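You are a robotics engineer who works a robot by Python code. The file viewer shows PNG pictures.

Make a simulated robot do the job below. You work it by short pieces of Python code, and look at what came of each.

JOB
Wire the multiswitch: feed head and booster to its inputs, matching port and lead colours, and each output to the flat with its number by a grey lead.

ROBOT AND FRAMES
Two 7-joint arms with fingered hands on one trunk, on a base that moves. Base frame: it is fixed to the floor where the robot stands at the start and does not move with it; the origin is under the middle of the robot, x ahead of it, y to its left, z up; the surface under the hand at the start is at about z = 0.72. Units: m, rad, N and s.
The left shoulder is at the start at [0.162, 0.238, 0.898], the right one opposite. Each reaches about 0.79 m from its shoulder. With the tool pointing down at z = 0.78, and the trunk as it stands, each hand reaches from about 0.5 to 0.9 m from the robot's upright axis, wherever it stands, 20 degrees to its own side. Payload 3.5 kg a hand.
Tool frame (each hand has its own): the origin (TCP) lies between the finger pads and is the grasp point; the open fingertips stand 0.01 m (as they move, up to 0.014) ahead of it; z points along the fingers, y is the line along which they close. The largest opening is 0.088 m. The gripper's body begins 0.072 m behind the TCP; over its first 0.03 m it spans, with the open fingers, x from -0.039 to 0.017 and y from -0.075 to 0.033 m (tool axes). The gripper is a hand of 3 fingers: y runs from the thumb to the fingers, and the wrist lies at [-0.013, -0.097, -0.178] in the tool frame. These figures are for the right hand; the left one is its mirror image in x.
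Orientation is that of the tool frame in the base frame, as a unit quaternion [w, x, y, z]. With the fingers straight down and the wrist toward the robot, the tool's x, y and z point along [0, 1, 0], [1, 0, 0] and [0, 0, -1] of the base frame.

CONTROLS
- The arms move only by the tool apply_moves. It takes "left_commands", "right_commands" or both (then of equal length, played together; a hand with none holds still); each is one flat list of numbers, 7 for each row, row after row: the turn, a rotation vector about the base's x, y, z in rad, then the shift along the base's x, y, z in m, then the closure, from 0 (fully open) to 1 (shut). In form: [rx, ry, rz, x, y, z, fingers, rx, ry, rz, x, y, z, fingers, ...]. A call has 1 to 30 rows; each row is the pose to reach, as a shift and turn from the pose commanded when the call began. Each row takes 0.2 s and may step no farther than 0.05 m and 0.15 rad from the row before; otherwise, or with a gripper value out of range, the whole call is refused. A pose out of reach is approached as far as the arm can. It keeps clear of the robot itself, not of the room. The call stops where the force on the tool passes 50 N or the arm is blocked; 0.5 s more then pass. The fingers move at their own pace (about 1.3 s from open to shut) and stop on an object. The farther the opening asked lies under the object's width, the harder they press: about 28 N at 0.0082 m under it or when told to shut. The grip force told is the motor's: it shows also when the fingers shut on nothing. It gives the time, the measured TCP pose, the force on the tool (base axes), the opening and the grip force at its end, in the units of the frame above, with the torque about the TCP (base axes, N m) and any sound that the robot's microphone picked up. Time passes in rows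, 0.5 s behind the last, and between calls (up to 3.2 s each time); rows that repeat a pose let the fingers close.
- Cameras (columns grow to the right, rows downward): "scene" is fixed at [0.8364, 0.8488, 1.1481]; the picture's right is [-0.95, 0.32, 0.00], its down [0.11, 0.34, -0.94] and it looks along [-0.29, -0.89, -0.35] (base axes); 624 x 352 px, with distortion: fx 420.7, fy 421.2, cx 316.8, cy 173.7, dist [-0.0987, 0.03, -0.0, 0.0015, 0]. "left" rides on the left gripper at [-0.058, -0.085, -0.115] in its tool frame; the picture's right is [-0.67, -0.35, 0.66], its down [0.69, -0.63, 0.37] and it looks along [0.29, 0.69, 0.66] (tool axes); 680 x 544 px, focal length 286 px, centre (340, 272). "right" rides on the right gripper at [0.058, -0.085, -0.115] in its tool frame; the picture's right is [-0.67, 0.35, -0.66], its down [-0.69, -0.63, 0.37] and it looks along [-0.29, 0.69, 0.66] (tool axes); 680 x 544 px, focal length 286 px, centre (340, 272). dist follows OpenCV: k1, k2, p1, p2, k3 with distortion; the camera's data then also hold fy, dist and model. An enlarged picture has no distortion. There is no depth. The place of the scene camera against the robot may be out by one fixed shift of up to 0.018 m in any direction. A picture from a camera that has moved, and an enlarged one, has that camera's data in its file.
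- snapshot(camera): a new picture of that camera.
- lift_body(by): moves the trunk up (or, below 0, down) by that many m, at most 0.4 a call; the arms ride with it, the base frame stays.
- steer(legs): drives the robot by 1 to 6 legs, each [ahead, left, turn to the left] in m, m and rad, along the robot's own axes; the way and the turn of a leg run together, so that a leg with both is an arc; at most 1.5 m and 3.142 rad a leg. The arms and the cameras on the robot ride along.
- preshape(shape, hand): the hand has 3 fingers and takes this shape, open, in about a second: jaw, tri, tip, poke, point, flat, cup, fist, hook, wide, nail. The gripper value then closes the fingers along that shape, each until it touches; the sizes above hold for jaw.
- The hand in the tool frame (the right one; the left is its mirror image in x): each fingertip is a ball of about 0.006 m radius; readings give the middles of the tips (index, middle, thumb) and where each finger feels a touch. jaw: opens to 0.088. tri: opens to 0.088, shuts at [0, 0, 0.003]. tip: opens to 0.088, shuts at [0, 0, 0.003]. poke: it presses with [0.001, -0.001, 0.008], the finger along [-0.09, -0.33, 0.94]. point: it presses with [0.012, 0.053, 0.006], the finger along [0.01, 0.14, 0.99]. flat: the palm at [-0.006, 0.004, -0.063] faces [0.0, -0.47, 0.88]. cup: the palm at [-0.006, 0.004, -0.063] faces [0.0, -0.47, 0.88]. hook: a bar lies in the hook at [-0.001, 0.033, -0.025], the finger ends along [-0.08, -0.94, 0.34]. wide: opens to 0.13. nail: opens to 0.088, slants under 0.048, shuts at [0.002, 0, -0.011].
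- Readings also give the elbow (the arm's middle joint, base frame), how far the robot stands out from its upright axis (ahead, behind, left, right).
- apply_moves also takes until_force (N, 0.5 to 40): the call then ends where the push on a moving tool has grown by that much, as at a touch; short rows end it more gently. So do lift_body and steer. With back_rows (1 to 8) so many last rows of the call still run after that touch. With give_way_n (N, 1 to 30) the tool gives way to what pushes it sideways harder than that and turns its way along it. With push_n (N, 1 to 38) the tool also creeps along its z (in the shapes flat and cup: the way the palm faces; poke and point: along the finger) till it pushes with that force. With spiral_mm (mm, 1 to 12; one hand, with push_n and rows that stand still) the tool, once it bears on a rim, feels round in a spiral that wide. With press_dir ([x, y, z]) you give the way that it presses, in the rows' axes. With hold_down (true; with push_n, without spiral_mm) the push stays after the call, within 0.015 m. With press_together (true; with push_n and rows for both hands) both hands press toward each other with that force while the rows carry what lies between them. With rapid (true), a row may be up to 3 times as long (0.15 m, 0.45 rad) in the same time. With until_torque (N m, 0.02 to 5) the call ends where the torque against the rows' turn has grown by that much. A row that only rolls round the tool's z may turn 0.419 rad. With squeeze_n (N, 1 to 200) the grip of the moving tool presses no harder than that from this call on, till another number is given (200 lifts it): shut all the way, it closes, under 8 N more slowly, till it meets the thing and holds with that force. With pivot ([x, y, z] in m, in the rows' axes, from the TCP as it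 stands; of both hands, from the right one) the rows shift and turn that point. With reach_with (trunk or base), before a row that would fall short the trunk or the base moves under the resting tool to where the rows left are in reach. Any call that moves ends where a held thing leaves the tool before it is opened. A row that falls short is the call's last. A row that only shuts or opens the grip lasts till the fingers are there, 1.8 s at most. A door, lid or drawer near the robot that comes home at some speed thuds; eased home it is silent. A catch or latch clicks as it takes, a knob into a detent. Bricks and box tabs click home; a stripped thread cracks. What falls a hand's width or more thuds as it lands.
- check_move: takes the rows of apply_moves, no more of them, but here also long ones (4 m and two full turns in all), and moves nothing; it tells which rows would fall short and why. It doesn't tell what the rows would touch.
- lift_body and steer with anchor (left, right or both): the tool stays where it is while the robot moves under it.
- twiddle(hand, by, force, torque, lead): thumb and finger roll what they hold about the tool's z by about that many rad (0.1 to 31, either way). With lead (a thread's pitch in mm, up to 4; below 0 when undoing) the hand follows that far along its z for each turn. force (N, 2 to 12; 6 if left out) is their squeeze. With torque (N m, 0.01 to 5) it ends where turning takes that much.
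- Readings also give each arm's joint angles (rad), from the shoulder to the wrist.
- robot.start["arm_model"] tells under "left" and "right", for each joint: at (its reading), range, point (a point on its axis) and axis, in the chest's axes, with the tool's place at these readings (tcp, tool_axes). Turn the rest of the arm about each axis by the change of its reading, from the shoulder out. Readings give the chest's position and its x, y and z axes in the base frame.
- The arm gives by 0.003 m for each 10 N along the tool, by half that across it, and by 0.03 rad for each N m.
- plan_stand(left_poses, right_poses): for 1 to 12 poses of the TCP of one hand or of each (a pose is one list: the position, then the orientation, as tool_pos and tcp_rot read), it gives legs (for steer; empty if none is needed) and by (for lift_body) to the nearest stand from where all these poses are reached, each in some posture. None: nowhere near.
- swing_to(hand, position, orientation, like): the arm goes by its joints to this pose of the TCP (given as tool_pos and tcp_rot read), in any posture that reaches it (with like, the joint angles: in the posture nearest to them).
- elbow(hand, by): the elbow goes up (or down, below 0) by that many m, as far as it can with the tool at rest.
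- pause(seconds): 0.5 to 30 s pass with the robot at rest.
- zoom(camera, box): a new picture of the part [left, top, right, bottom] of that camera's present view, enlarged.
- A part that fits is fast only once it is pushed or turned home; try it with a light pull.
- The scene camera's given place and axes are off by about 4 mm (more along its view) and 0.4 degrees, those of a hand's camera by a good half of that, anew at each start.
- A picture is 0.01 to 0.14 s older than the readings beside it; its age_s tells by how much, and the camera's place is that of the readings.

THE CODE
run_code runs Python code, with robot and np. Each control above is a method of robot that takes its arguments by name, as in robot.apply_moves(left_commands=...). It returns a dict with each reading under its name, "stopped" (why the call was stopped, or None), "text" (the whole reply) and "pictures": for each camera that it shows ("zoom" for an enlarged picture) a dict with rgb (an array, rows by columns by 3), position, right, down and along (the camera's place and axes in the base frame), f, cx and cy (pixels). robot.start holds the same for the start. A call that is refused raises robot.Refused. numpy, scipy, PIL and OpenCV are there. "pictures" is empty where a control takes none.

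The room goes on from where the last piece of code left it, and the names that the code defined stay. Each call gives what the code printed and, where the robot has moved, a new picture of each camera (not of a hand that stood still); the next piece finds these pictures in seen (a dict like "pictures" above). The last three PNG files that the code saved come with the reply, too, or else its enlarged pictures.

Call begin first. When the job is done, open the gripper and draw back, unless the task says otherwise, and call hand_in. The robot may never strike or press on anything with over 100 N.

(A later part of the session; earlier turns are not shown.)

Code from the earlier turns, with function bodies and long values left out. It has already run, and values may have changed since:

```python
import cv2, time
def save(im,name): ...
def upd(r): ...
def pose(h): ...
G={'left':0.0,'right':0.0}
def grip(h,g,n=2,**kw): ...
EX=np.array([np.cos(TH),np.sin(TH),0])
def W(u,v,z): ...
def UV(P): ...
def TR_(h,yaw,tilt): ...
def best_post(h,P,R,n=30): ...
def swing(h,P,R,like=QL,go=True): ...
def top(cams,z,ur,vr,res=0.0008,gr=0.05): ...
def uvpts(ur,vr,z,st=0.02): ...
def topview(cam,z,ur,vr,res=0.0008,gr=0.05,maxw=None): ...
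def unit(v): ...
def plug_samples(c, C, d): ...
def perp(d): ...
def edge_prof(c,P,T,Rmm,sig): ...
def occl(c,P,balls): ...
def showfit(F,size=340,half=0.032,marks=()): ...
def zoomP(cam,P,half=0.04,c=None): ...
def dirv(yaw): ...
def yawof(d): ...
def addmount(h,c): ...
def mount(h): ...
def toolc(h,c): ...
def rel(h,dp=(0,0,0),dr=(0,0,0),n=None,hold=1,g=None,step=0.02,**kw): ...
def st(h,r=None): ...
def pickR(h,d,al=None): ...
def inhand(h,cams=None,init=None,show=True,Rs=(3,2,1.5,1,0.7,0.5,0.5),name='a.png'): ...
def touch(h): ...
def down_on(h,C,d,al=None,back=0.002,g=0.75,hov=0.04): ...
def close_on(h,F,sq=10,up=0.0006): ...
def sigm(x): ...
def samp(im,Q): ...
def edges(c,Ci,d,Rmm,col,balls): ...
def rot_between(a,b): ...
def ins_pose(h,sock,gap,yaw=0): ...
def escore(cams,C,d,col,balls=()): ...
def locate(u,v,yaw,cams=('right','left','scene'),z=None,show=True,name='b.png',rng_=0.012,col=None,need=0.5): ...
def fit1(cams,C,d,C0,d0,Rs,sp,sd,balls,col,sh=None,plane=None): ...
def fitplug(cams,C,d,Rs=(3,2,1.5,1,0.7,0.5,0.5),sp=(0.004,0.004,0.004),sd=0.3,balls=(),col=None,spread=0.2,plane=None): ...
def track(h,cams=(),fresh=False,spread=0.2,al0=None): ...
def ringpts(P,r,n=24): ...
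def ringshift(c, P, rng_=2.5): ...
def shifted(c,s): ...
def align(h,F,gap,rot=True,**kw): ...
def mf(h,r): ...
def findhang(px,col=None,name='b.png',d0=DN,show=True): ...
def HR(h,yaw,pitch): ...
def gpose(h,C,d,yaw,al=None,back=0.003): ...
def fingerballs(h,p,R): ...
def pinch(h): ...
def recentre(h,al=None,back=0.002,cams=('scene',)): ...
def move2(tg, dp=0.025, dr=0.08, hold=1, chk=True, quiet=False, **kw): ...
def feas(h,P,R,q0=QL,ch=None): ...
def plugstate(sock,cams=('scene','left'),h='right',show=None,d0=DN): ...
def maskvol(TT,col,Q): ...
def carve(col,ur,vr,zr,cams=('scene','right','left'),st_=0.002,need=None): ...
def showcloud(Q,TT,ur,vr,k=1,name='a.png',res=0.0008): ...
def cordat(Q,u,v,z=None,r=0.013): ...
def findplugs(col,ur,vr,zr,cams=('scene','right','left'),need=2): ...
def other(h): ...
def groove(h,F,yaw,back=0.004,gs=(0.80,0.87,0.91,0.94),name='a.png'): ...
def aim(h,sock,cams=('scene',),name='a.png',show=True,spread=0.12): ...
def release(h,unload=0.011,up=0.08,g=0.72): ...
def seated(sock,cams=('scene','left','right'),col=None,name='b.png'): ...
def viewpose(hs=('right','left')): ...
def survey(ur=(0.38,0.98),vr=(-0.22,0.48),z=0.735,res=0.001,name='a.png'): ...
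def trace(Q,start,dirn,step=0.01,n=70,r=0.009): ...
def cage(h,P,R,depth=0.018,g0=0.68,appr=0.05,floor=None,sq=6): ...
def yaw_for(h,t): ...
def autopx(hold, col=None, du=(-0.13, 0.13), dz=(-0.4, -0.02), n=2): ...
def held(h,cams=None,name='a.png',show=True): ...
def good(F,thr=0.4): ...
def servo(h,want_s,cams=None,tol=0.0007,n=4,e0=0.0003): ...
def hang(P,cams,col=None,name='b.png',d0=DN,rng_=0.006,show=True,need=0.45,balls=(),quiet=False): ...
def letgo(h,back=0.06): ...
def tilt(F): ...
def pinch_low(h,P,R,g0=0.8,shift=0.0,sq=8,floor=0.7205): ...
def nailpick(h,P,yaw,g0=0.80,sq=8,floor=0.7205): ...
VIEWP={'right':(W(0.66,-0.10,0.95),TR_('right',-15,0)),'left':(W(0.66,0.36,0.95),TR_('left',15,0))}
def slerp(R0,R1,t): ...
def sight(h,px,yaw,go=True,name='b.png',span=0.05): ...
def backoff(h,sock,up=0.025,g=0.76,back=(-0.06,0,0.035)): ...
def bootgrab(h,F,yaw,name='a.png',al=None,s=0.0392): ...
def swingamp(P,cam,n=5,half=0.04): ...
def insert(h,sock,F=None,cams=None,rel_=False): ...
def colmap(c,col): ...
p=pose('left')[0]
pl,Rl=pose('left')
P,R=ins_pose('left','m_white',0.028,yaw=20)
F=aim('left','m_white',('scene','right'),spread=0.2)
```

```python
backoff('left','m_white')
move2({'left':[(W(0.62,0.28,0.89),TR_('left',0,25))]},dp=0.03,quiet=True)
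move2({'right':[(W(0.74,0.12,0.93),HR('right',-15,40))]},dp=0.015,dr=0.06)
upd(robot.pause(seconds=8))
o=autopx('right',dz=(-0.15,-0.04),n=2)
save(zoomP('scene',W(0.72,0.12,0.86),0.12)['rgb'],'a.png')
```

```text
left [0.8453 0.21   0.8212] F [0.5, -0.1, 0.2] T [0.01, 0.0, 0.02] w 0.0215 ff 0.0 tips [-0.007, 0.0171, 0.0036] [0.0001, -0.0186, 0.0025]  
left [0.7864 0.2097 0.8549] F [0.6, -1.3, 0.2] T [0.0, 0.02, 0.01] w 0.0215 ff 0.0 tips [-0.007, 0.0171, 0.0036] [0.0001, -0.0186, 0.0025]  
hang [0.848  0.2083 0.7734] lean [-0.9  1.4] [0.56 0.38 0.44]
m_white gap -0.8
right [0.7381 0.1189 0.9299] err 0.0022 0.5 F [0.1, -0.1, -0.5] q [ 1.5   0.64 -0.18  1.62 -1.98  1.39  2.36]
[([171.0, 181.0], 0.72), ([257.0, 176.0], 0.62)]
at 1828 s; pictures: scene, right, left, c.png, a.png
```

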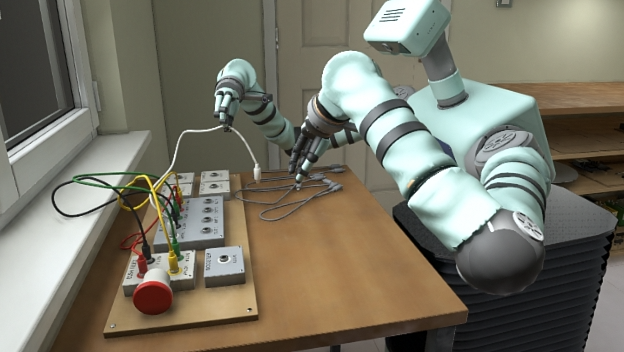

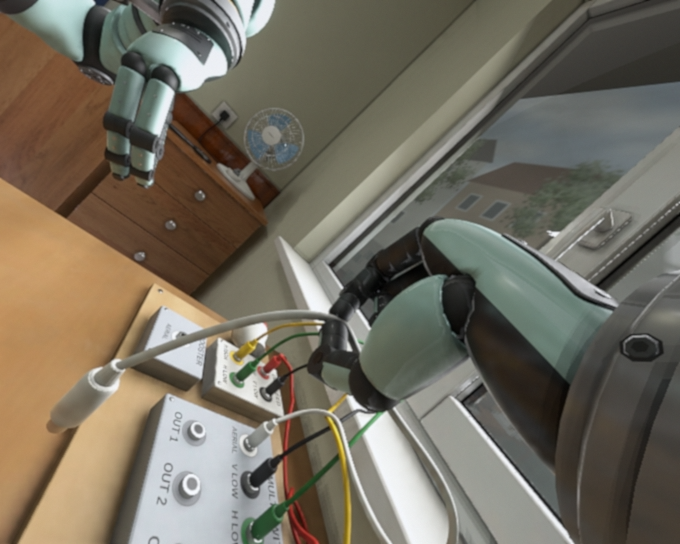

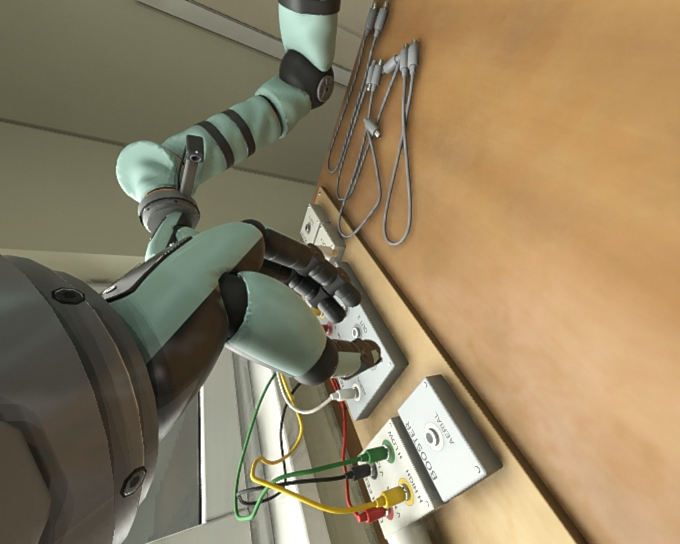

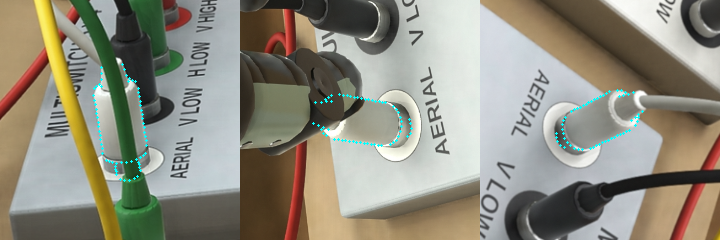

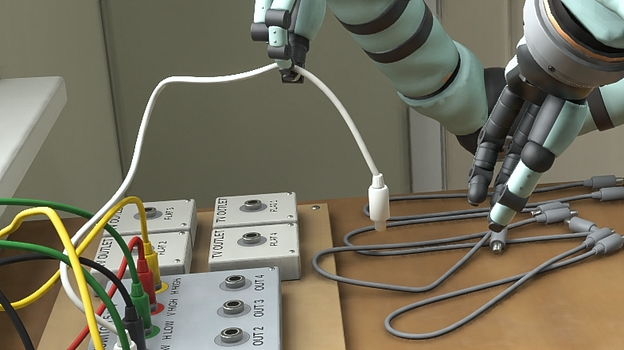

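```python
F=sight('left',np.array([257.,174.]),0)
F=bootgrab('left',F,0,s=0.0385)
```

```text
hang [0.6782 0.1228 0.8374] lean [-0.2  0.3] [0.59 0.51 0.37]
  off [-0.1  0.4  1.5] [0.55 0.66 0.16];
  off [-0.2  0.3  1.2] [0.55 0.66 0.31];
hang [0.6837 0.121  0.8351] lean [9.5 2.3] [0.63 0.69 0.32]
held alpha 15 side -2 boot xy [1.8 2.4] s 42.8 tips [-7.  0.  7.  6. -0. -6.] 4.2
grasp ok False
at 1842 s; pictures: scene, left, b.png, a.png
```

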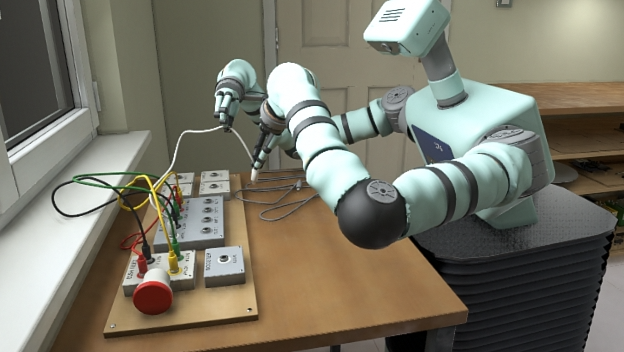

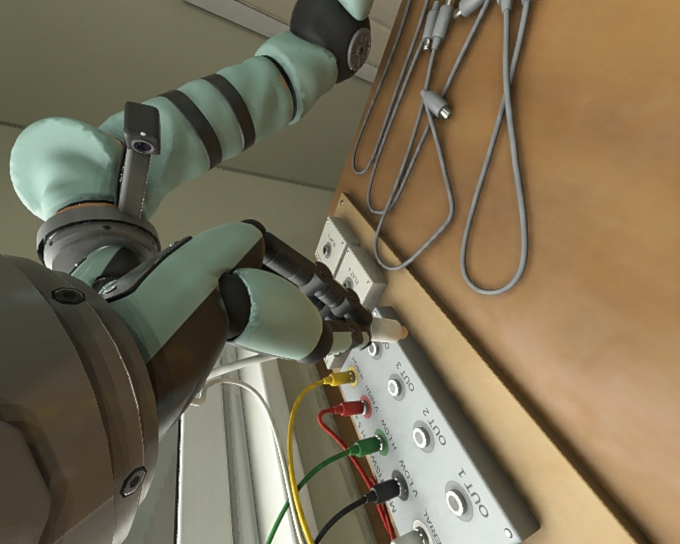

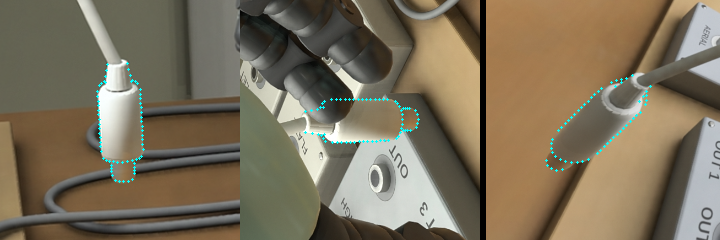

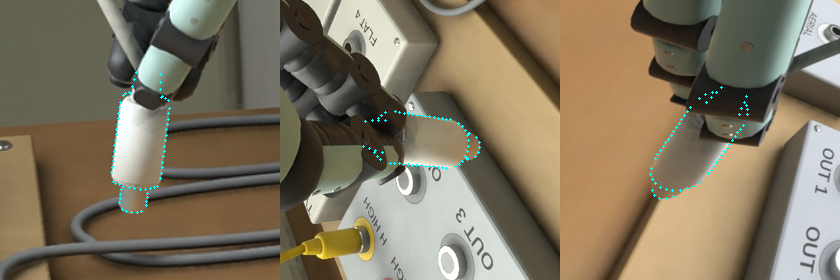

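```python
P,R=ins_pose('left','b_white',0.025,yaw=10)
pl,Rl=pose('left')
move2({'left':[(W(0.69,0.16,0.875),Rl),(W(0.745,0.30,0.87),R)],
       'right':[(W(0.745,0.135,0.935),HR('right',-10,45)),(W(0.805,0.258,0.913),HR('right',10,50))]},dp=0.012,dr=0.06)
upd(robot.pause(seconds=0.5)); F=held('left',('right',))
save(zoomP('scene',W(0.82,0.25,0.86),0.15)['rgb'],'b.png')
```

```text
right hand would fall short: row 16, 17 (row 16: the arm is stretched; short by 0.005 m and 0.017 rad; no clear posture reaches the last pose from here; it does with the base 0.1 m ahead and 0.0 to the left; it does with the tool turned by [0.017, -0.332, -0.401] rad about the base axes; with reach_with the robot looks for a place from which the rows are in reach)
left fingertips at the last pose, as now bent (base frame): [[0.767, 0.218, 0.865], [0.781, 0.213, 0.867], [0.773, 0.225, 0.867]]
right fingertips at the last pose, as now bent (base frame): [[0.826, 0.165, 0.922], [0.838, 0.132, 0.942], [0.828, 0.157, 0.913]]
Traceback (most recent call last):
  File "code176", line 3, in <module>
    move2({'left':[(W(0.69,0.16,0.875),Rl),(W(0.745,0.30,0.87),R)],
    ~~~~~^^^^^^^^^^^^^^^^^^^^^^^^^^^^^^^^^^^^^^^^^^^^^^^^^^^^^^^^^^
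  File "code52", line 15, in move2
    if not t.startswith('every'): print(t); raise RuntimeError('unreachable')
                                            ^^^^^^^^^^^^^^^^^^^^^^^^^^^^^^^^^
RuntimeError: unreachable
at 1842 s; pictures: scene
```

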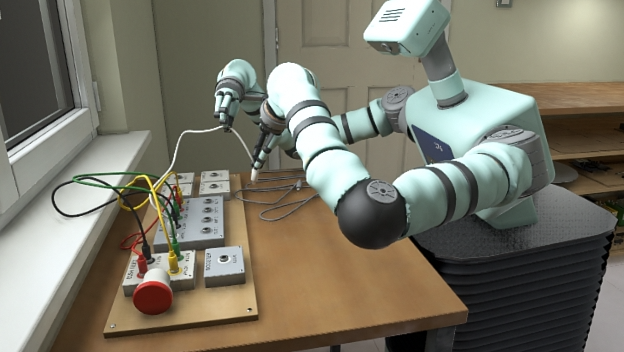

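```python
move2({'left':[(W(0.69,0.16,0.875),Rl),(W(0.745,0.30,0.87),R)],
       'right':[(W(0.745,0.135,0.935),HR('right',-10,45)),(W(0.805,0.258,0.913),HR('right',-5,52))]},dp=0.012,dr=0.06)
upd(robot.pause(seconds=0.5)); F=held('left',('right',))
save(zoomP('scene',W(0.82,0.25,0.86),0.15)['rgb'],'b.png')
```

```text
left [0.743  0.302  0.8705] err 0.0029 0.5 F [-0.2, -0.9, -0.9] q [ 1.66  1.16 -0.59  1.64 -1.92  1.62  2.03]
right [0.8054 0.2607 0.9116] err 0.0031 0.5 F [0.2, 0.1, 0.1] q [ 1.74  0.26 -0.2   0.92 -1.74  1.23  1.81]
hang [0.7465 0.2997 0.8466] lean [1.3 2.1] [0.49 0.49 0.76]
held alpha 14 side -4 boot xy [1.6 2.6] s 42.7 tips [-7.  0.  7.  6. -0. -6.] 4.0
at 1847 s; pictures: scene, right, left, a.png, b.png
```

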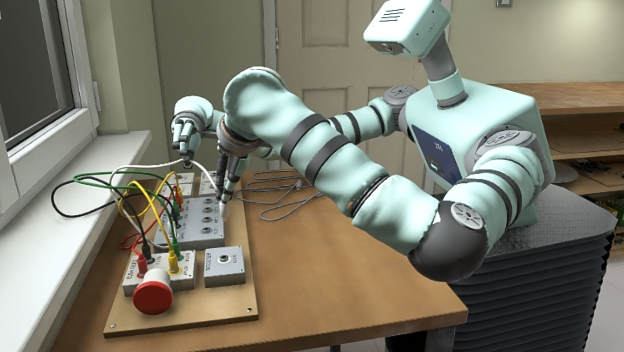

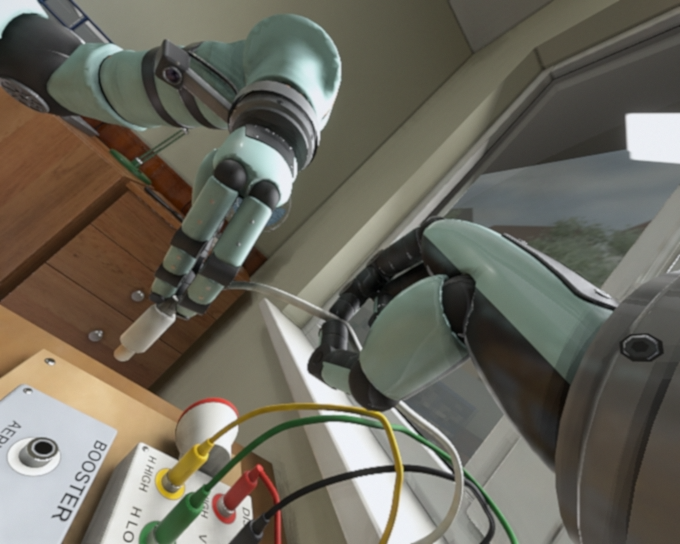

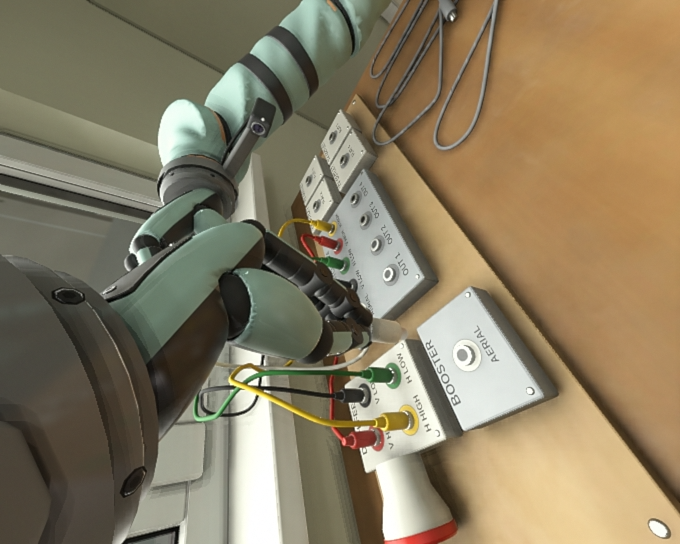

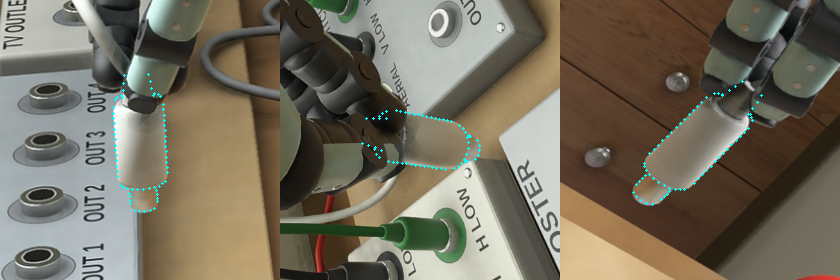

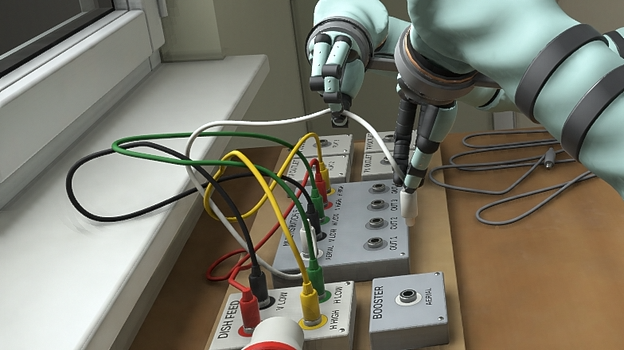

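```python
grip('right',0.5,3,squeeze_n=200); p,R_=pose('right'); rel('right',-R_[:,2]*0.06,step=0.015)
move2({'right':[(W(0.78,0.10,0.92),HR('right',-10,15))]},dp=0.03,quiet=True)
held('left',('right',),show=False)
P,R=ins_pose('left','b_white',0.022,yaw=10)
move2({'left':[(P,R)]},dp=0.012,dr=0.06)
upd(robot.pause(seconds=1))
F=aim('left','b_white',('scene','right'),spread=0.2)
```

```text
hang [0.7465 0.2992 0.8467] lean [1.2 1.1] [0.38 0.48 0.8 ]
held alpha 14 side -3 boot xy [1.5 2.5] s 42.5 tips [-7.  0.  7.  6. -0. -6.] 4.6
left [0.7538 0.3095 0.8277] err 0.0029 0.6 F [-0.3, -0.1, 0.5] q [ 1.55  1.15 -0.58  1.62 -1.9   1.55  2.  ]
t 1853.9 tip-sock [ 1.8 -0.5 21.7] lean [0.1 0.1] alpha 14 side -3 [-3.5  1.6 24.7] [0.71 0.48 0.58] [99, 18, 15]
at 1854 s; pictures: scene, right, left, a.png
```

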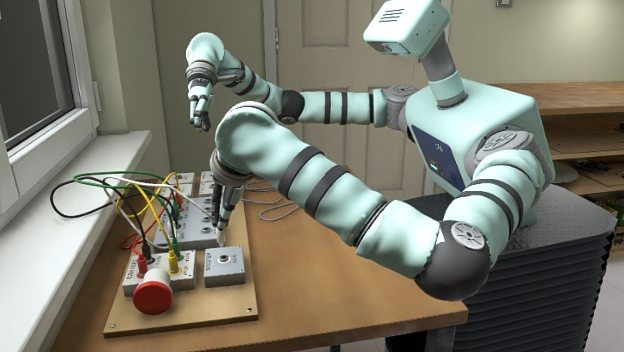

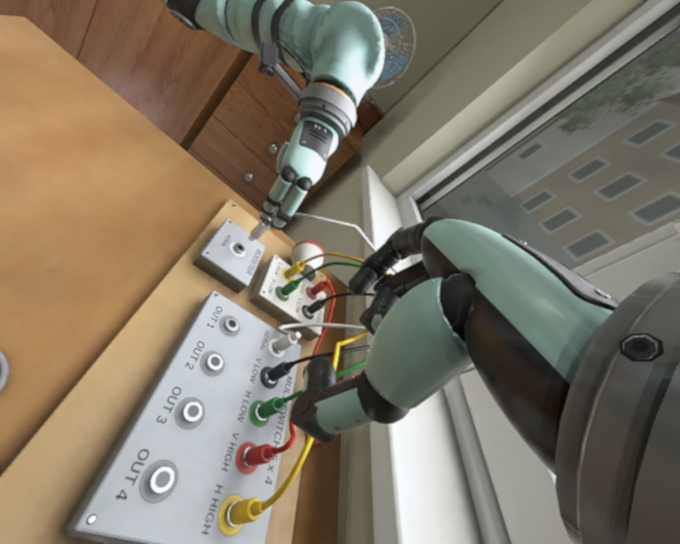

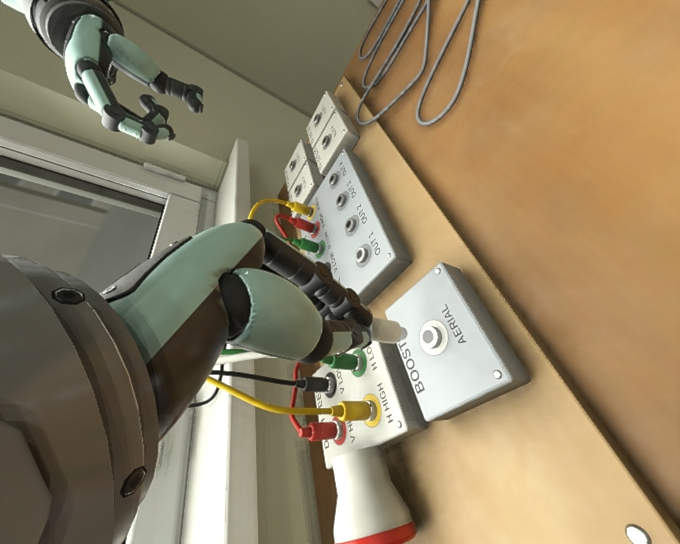

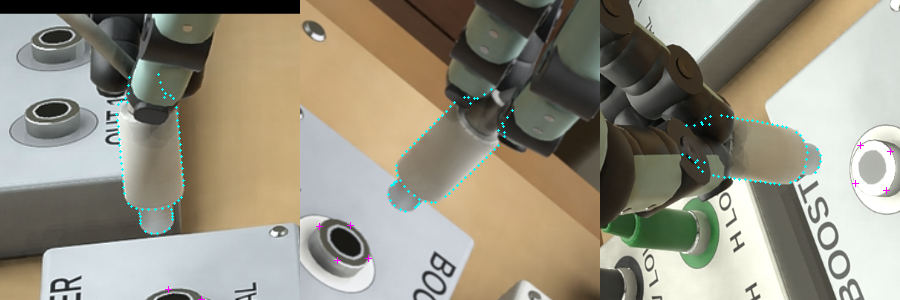

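```python
insert('left','b_white',F)
backoff('left','b_white')
viewpose()
COL='grey'
survey((0.39,0.92),(-0.22,0.25),0.73,res=0.0007)
```

```text
t 1855.0 tip-sock [ 0.5 -0.3  4.8] lean [ 0.1 -0.1] alpha 14 side -3 [-3.8  1.1 23.8] [0.56 0.41 0.62] [99, 15, 14]
t 1858.3 tip-sock [ 0.5 -0.2 -2.3] lean [3.7 0.2] alpha 10 side -3 [-3.3  1.8 23.6] [0.48 0.4  0.64] [99, 12, 13]
t 1859.7 tip-sock [ 0.1 -0.9 -3.9] lean [3.7 1.1] alpha 10 side -4 [-2.8  1.6 23.1] [0.54 0.45 0.59] [99, 12, 11]
-1.4:2 -3.1:3 -2.8:5 -4.4:7 -6.0:9 -9.1:11 -10.8:9* heard: snap -10.0:11 -10.3:14 [ 0.2 -0.3 14.1]
left [0.7495 0.3119 0.8203] F [-0.5, 0.3, -0.1] T [0.02, -0.02, 0.04] w 0.0216 ff 0.0 tips [-0.007, 0.0161, 0.0037] [-0.0001, -0.0166, 0.0019]  
left [0.6904 0.3098 0.8555] F [-0.7, -1.0, -0.5] T [0.0, -0.02, -0.01] w 0.0216 ff 0.0 tips [-0.007, 0.0161, 0.0037] [-0.0001, -0.0166, 0.0019]  
hang [0.7535 0.3079 0.774 ] lean [1.7 1.2] [0.53 0.6  0.39]
b_white gap -0.2
at 1881 s; pictures: scene, right, left, c.png, a.png
```

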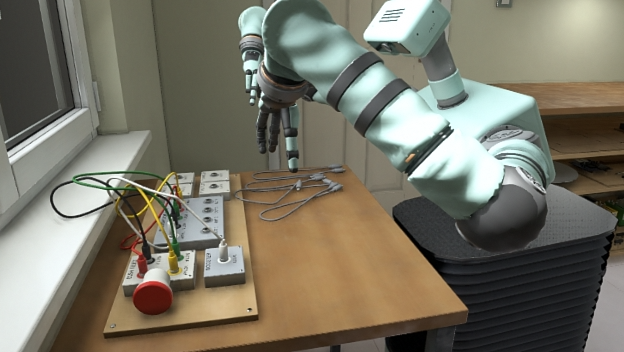

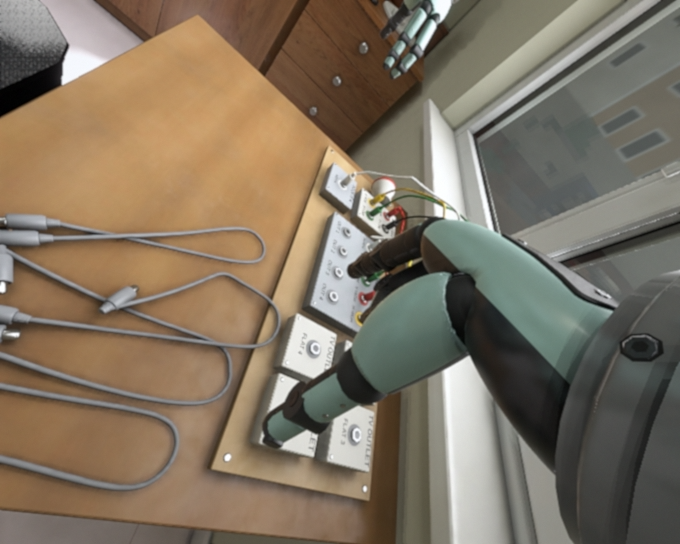

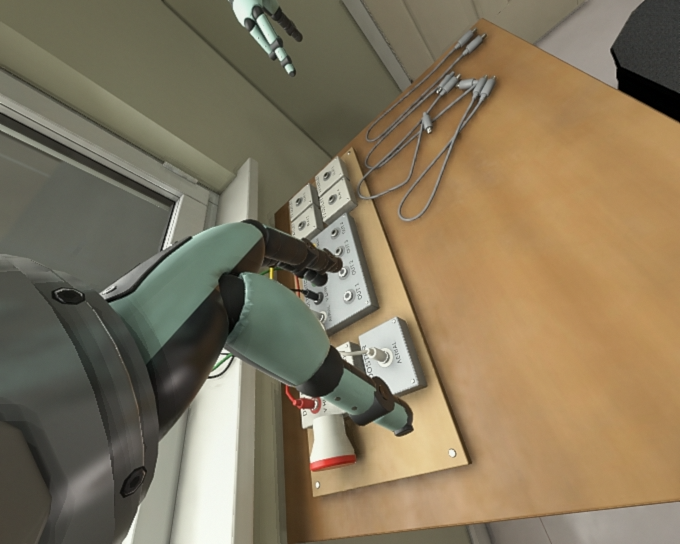

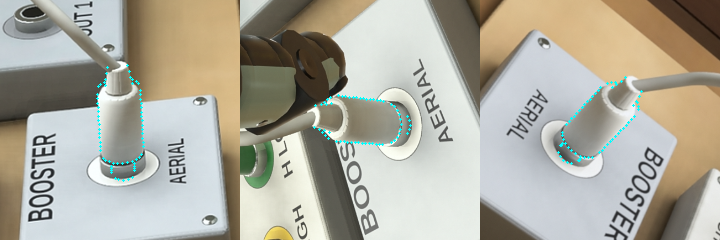

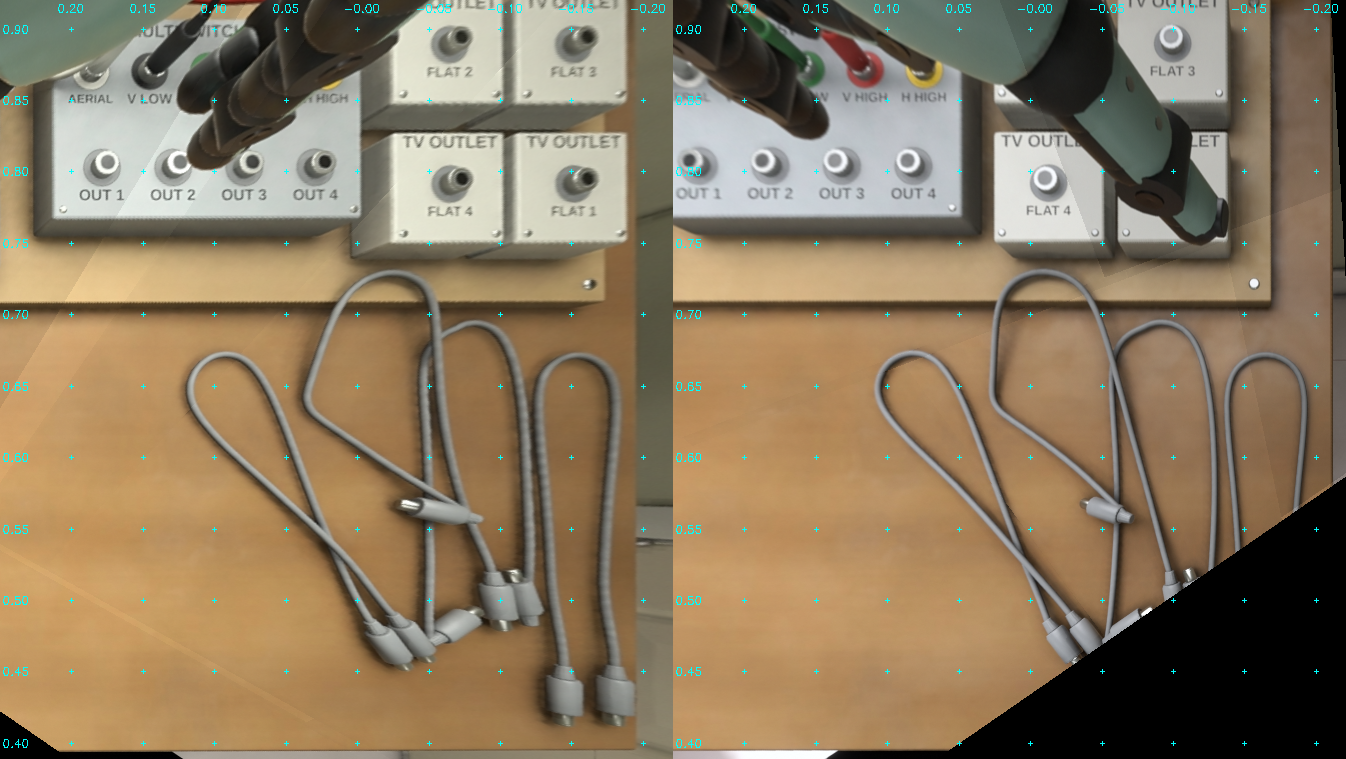

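```python
ur,vr=(0.55,0.69),(0.0,0.13)
Q,TT=carve('grey',ur,vr,(0.721,0.745),st_=0.0015)
for u,v in [(0.58,0.035),(0.60,0.042),(0.62,0.05),(0.64,0.058)]: cordat(Q,u,v,0.724,r=0.011)
P,t=cordat(Q,0.615,0.048,0.724,r=0.013); yw=yaw_for('left',t); print(yw)
grip('right',0,2,squeeze_n=200); upd(robot.preshape(shape='tri',hand='right')); G['right']=0
move2({'right':[(W(0.62,-0.22,0.96),VIEWP['right'][1])]},dp=0.04,quiet=True)
move2({'left':[(W(0.63,0.12,0.86),TR_('left',yw,0))]},dp=0.04,quiet=True)
nailpick('left',P,yw)
rel('left',[0,0,0.05],step=0.008)
save(zoomP('right',W(0.6,0.05,0.75),0.13)['rgb'],'a.png')
```

```text
cord [0.5824 0.0291 0.7233] [0.94 0.34 0.01] 182
cord [0.602  0.0364 0.7233] [0.94 0.35 0.  ] 196
cord [0.6216 0.0437 0.7233] [0.93 0.36 0.01] 193
cord [0.6428 0.0529 0.7233] [0.89 0.45 0.  ] 189
cord [0.6158 0.0415 0.7233] [ 0.94  0.35 -0.  ] 238
20.331683958850064
down [0.6178 0.0422 0.7155] True
left [0.6179 0.0418 0.7318] F [-0.4, -0.3, 0.6] T [-0.05, 0.02, 0.01] w 0.0 ff 7.9 tips [-0.0028, 0.0041, -0.0101] [-0.002, -0.0076, -0.0106]
at 1901 s; pictures: scene, right, left, a.png
```

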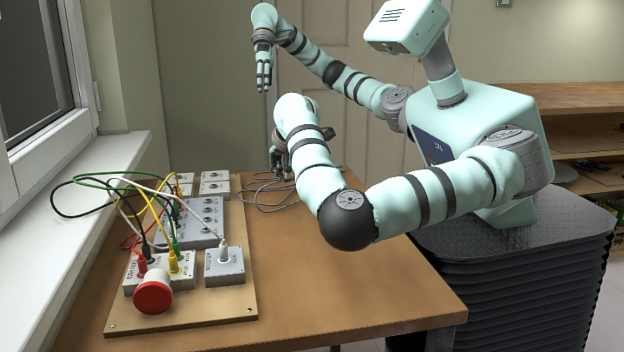

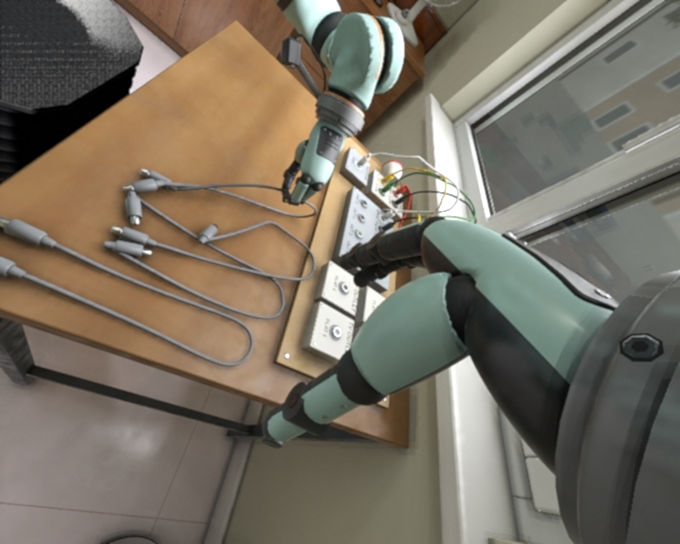

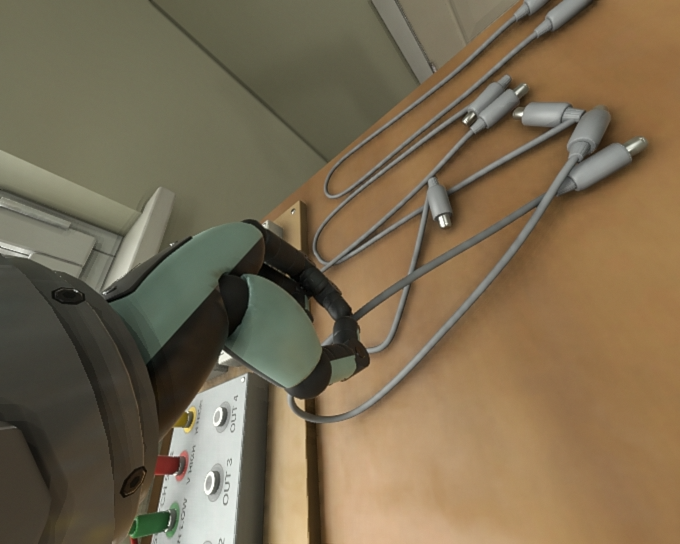

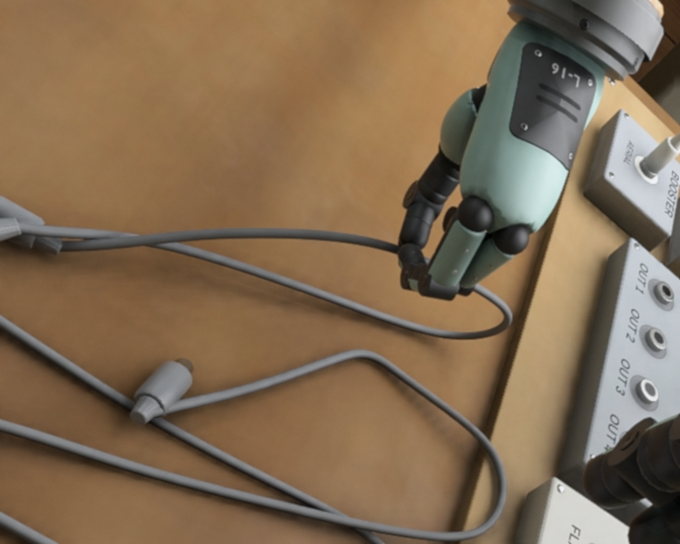

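```python
move2({'left':[(W(0.61,0.06,0.86),HR('left',15,10)),(W(0.59,0.08,0.98),HR('left',0,30)),(W(0.60,0.12,1.09),HR('left',-14,42)),(W(0.65,0.19,1.12),HR('left',-25,42))]},dp=0.011,dr=0.06)
move2({'right':[(W(0.62,-0.04,0.92),TR_('right',15,15))]},dp=0.04,quiet=True)
upd(robot.pause(seconds=18))
o=autopx('left',dz=(-0.40,-0.22),n=2)
save(zoomP('scene',W(0.68,0.19,0.87),0.15)['rgb'],'a.png')
```

```text
left [0.6482 0.19   1.121 ] err 0.0021 0.4 F [-1.1, 0.6, -1.4] q [ 2.08  0.74 -0.32  1.01 -1.46  2.06  1.76]
[([259.0, 192.0], 0.68), ([344.0, 151.0], 0.52)]
at 1931 s; pictures: scene, right, left, a.png
```

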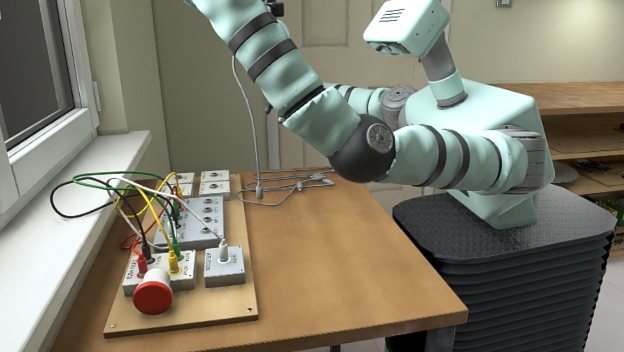

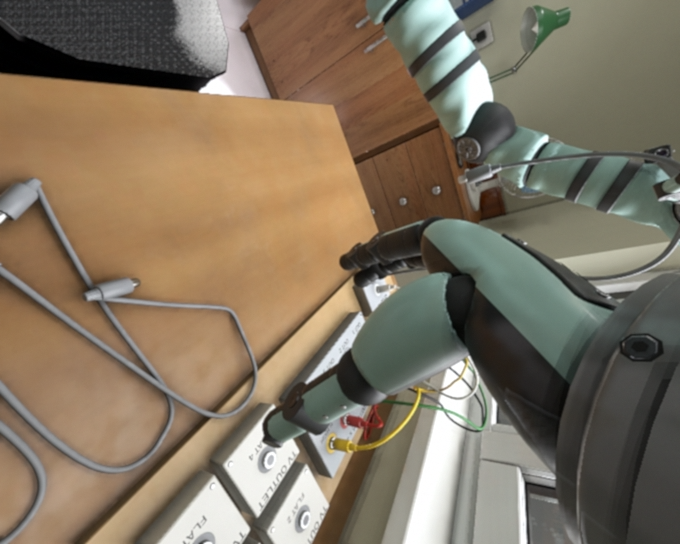

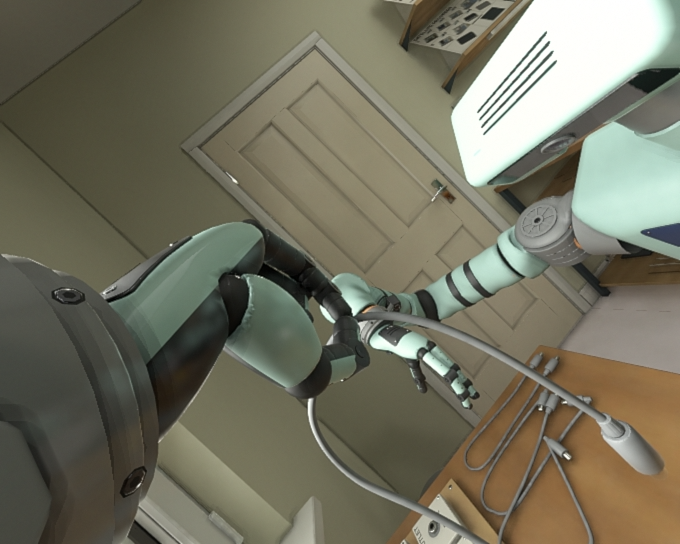

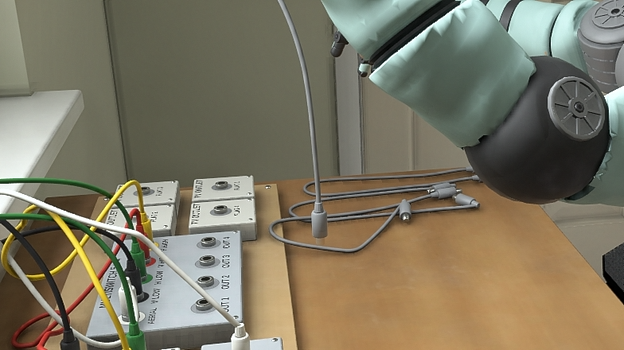

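```python
F=sight('right',o[0][0],15)
```

```text
hang [0.6796 0.1845 0.8207] lean [-0.7 -2.7] [0.48 0.5 ]
at 1934 s; pictures: scene, right, b.png
```

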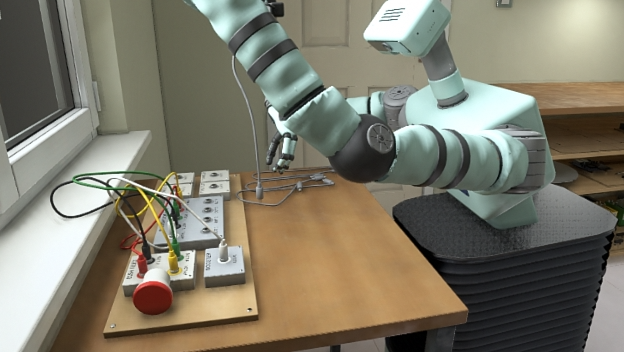

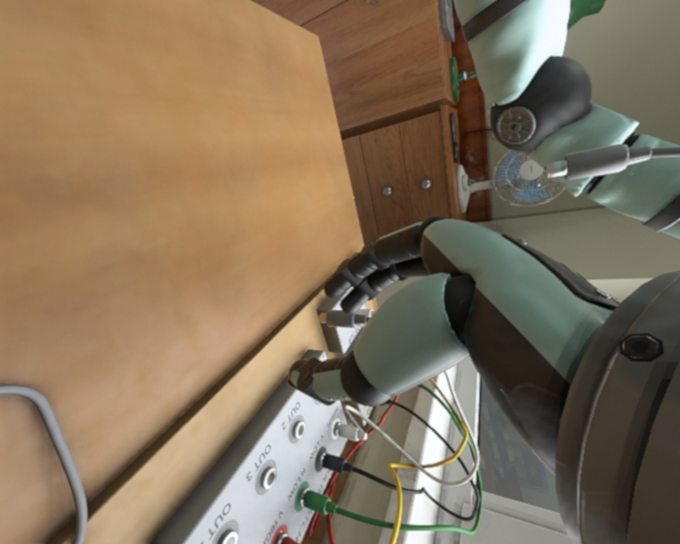

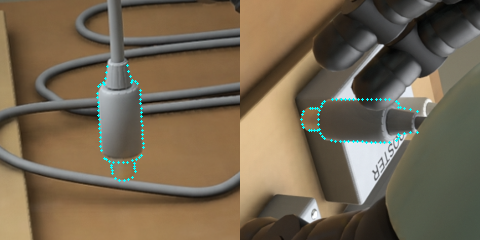

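```python
F=bootgrab('right',F,15,s=0.0395)
```

```text
off [ 0.8 -1.3 -2.1] [0.48 0.48];  off [ 0.4 -0.4  1. ] [0.49 0.47];
  off [ 2.7 -4.6 -0.1] [0.51 0.45];  off [-1.3  6.   0.2] [0.43 0.47];  off [-0.1 -0.5  1.5] [0.48 0.5 ];  off [ 0.  -2.3 -1. ] [0.5  0.44];
hang [0.6818 0.1856 0.8202] lean [ 4.2 -0.8] [0.46 0.48]
held alpha 20 side -0 boot xy [-2.2  3.8] s 41.4 tips [ 7.  3. -8.  8.  0. -4.] 5.9
grasp ok False
at 1958 s; pictures: scene, right, a.png
```

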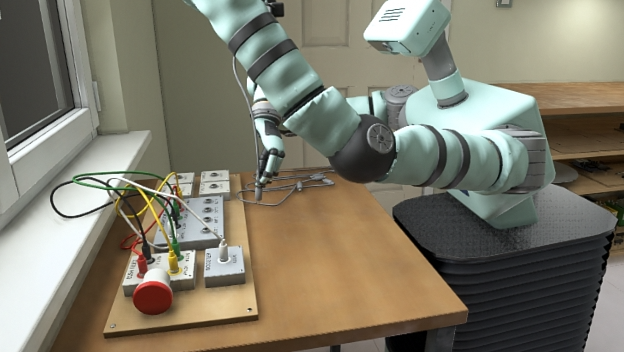

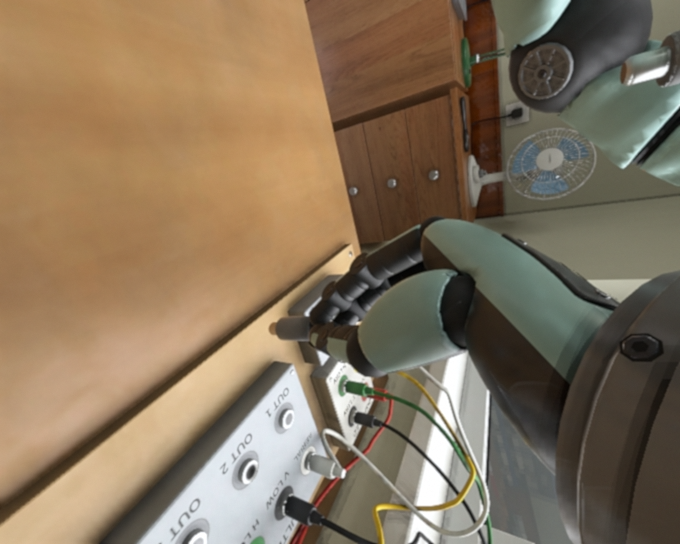

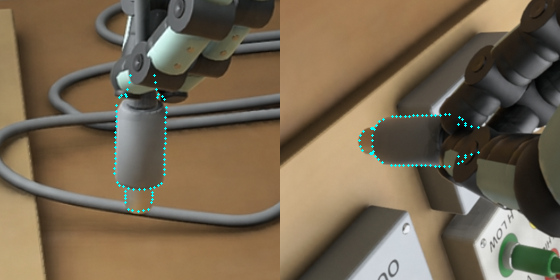

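```python
pr,Rr=pose('right')
P,R=ins_pose('right','flat2',0.028,yaw=-10)
move2({'right':[(pr+[0,-0.02,0.03],Rr),(W(0.76,0.04,0.87),slerp(Rr,R,0.5)),(P+[0,0,0.02],R),(P,R)],
       'left':[(W(0.68,0.22,1.08),HR('left',-15,30)),(W(0.73,0.19,1.03),HR('left',0,15)),(W(0.78,0.15,0.98),TR_('left',15,5)),(W(0.79,0.135,0.965),TR_('left',15,5))]},dp=0.015,dr=0.06)
upd(robot.pause(seconds=1))
F=aim('right','flat2',('scene','left'),spread=0.2); st('right')
```

```text
right [ 0.8627 -0.0289  0.8347] err 0.0025 0.5 F [0.3, 0.2, -0.3] q [ 1.79  0.88 -0.68  1.09 -2.05  1.56  1.69]
left [0.7883 0.1337 0.9643] err 0.0023 0.2 F [-0.1, 0.2, 0.0] q [ 2.22  0.61 -0.81  0.89 -2.08  1.84  2.05]
t 1965.0 tip-sock [-0.8 -4.3 28.5] lean [-1.6 -4.6] alpha 22 side -5 [ 5.7  1.7 22. ] [0.21 0.56 0.44] [99, 22, 15]
right [ 0.8626 -0.0291  0.8344] F [0.1, 0.1, 0.1] T [0.0, 0.01, -0.03] w 0.0029 ff 5.8 tips [0.0071, 0.003, 0.0011] [0.0001, -0.0043, 0.0024]
at 1965 s; pictures: scene, right, left, a.png
```

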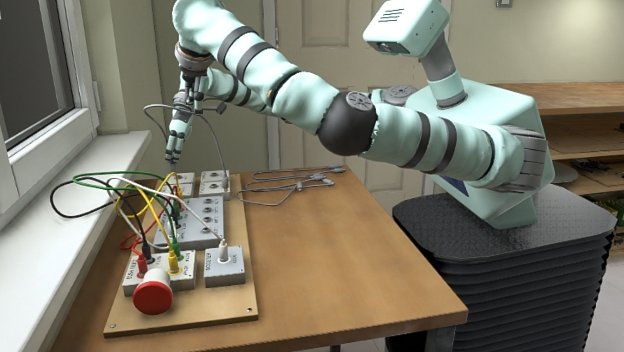

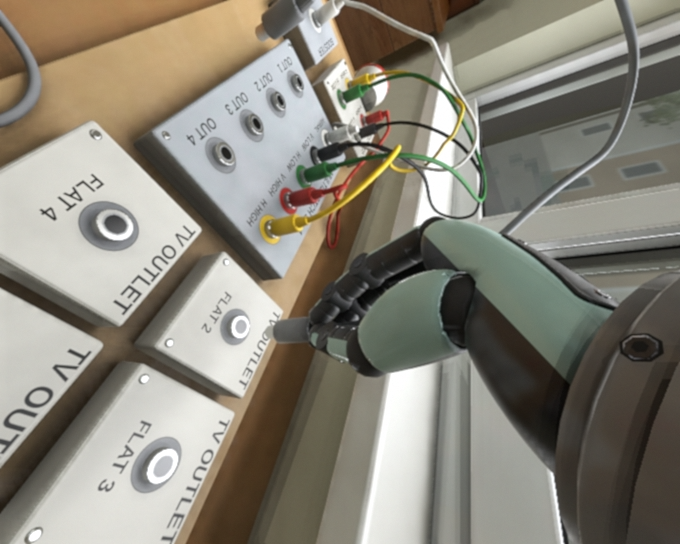

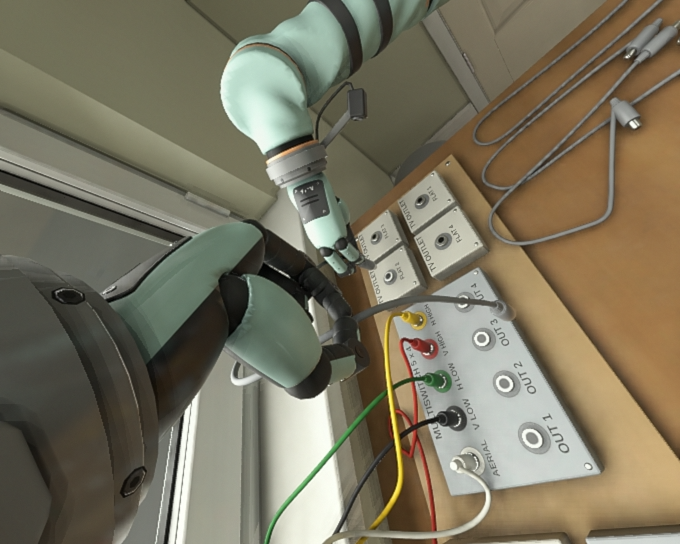

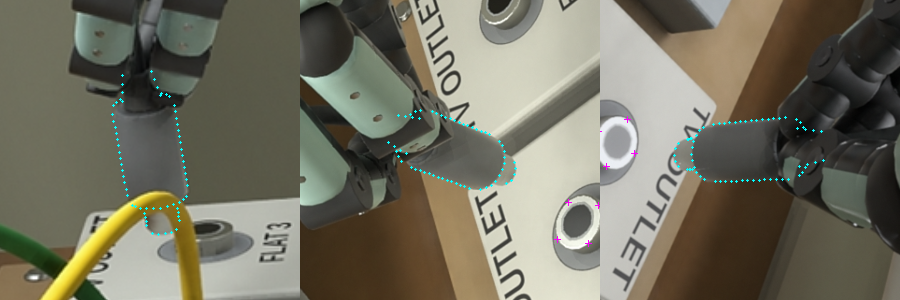

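```python
insert('right','flat2',F)
```

```text
t 1970.5 tip-sock [-0.3 -0.5  4.9] lean [ 0.2 -1.9] alpha 20 side -7 [ 5.4  1.2 22.1] [0.32 0.56 0.57] [99, 15, 11]
t 1973.4 tip-sock [-0.2 -0.3 -2.6] lean [ 1.2 -2.1] alpha 20 side -7 [ 4.8  1.5 21.1] [0.38 0.51 0.59] [99, 8, 9]
t 1974.8 tip-sock [-0.   0.4 -5. ] lean [ 2.4 -2.4] alpha 19 side -7 [ 4.2  2.1 21.1] [0.35 0.57 0.61] [99, 7, 9]
-1.7:1 -2.1:3 -3.1:5 -4.5:7 -6.5:9 -6.9:11 -8.5:13 -11.5:11* heard: snap -11.6:13 -11.9:17 [-0.4 -0.2 16.8]
at 1978 s; pictures: scene, right, c.png
```

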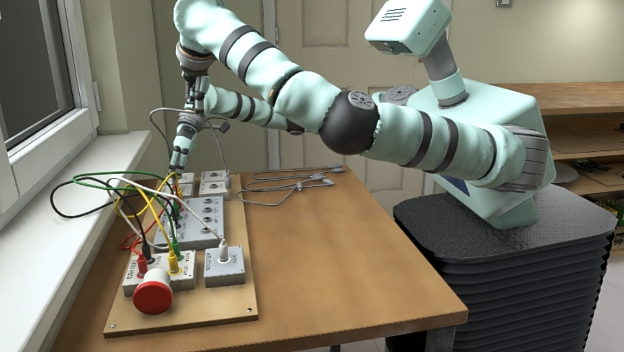

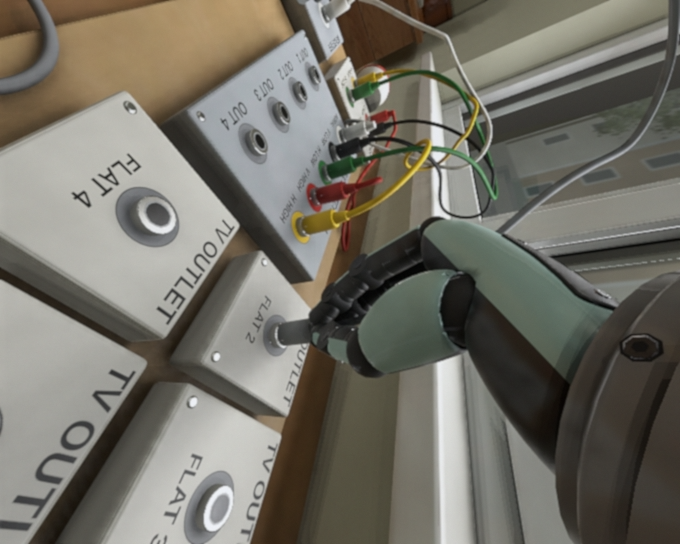

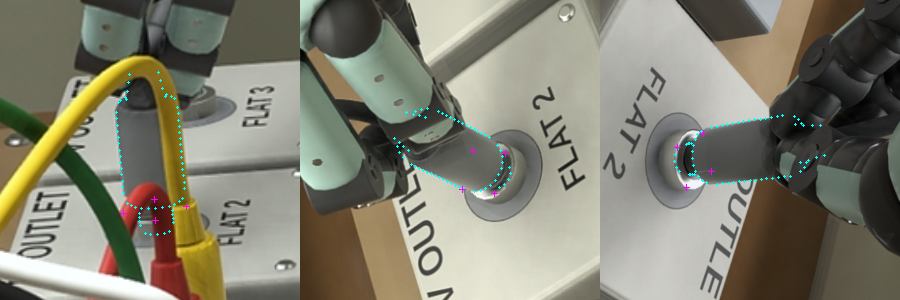

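```python
backoff('right','flat2')
move2({'right':[(W(0.64,-0.03,0.89),TR_('right',0,25))]},dp=0.03,quiet=True)
move2({'left':[(W(0.755,0.12,0.955),HR('left',15,35))]},dp=0.015,dr=0.06)
upd(robot.pause(seconds=8))
o=autopx('left',dz=(-0.17,-0.06),du=(-0.1,0.1),n=3)
save(zoomP('scene',W(0.74,0.12,0.86),0.12)['rgb'],'a.png')
```

```text
right [ 0.862  -0.0274  0.821 ] F [0.3, -0.1, 0.5] T [-0.03, -0.01, 0.0] w 0.0223 ff 0.2 tips [0.0069, 0.016, 0.003] [0.0002, -0.0175, 0.0021]  
right [ 0.8022 -0.0268  0.8544] F [-0.3, -0.1, 0.9] T [0.0, 0.01, -0.01] w 0.0222 ff 0.1 tips [0.0069, 0.016, 0.003] [0.0002, -0.0175, 0.0021]  
hang [ 0.8648 -0.0237  0.7738] lean [ 1.3 -1.6] [0.28 0.51 0.48]
flat2 gap -0.4
left [0.7566 0.119  0.9568] err 0.0026 0.4 F [0.3, -0.4, 0.1] q [ 1.7   0.66 -0.34  1.45 -1.94  1.38  2.39]
[([242.0, 180.0], 0.9), ([171.0, 203.0], 0.54), ([187.0, 195.0], 0.53)]
at 2002 s; pictures: scene, right, left, c.png, a.png
```

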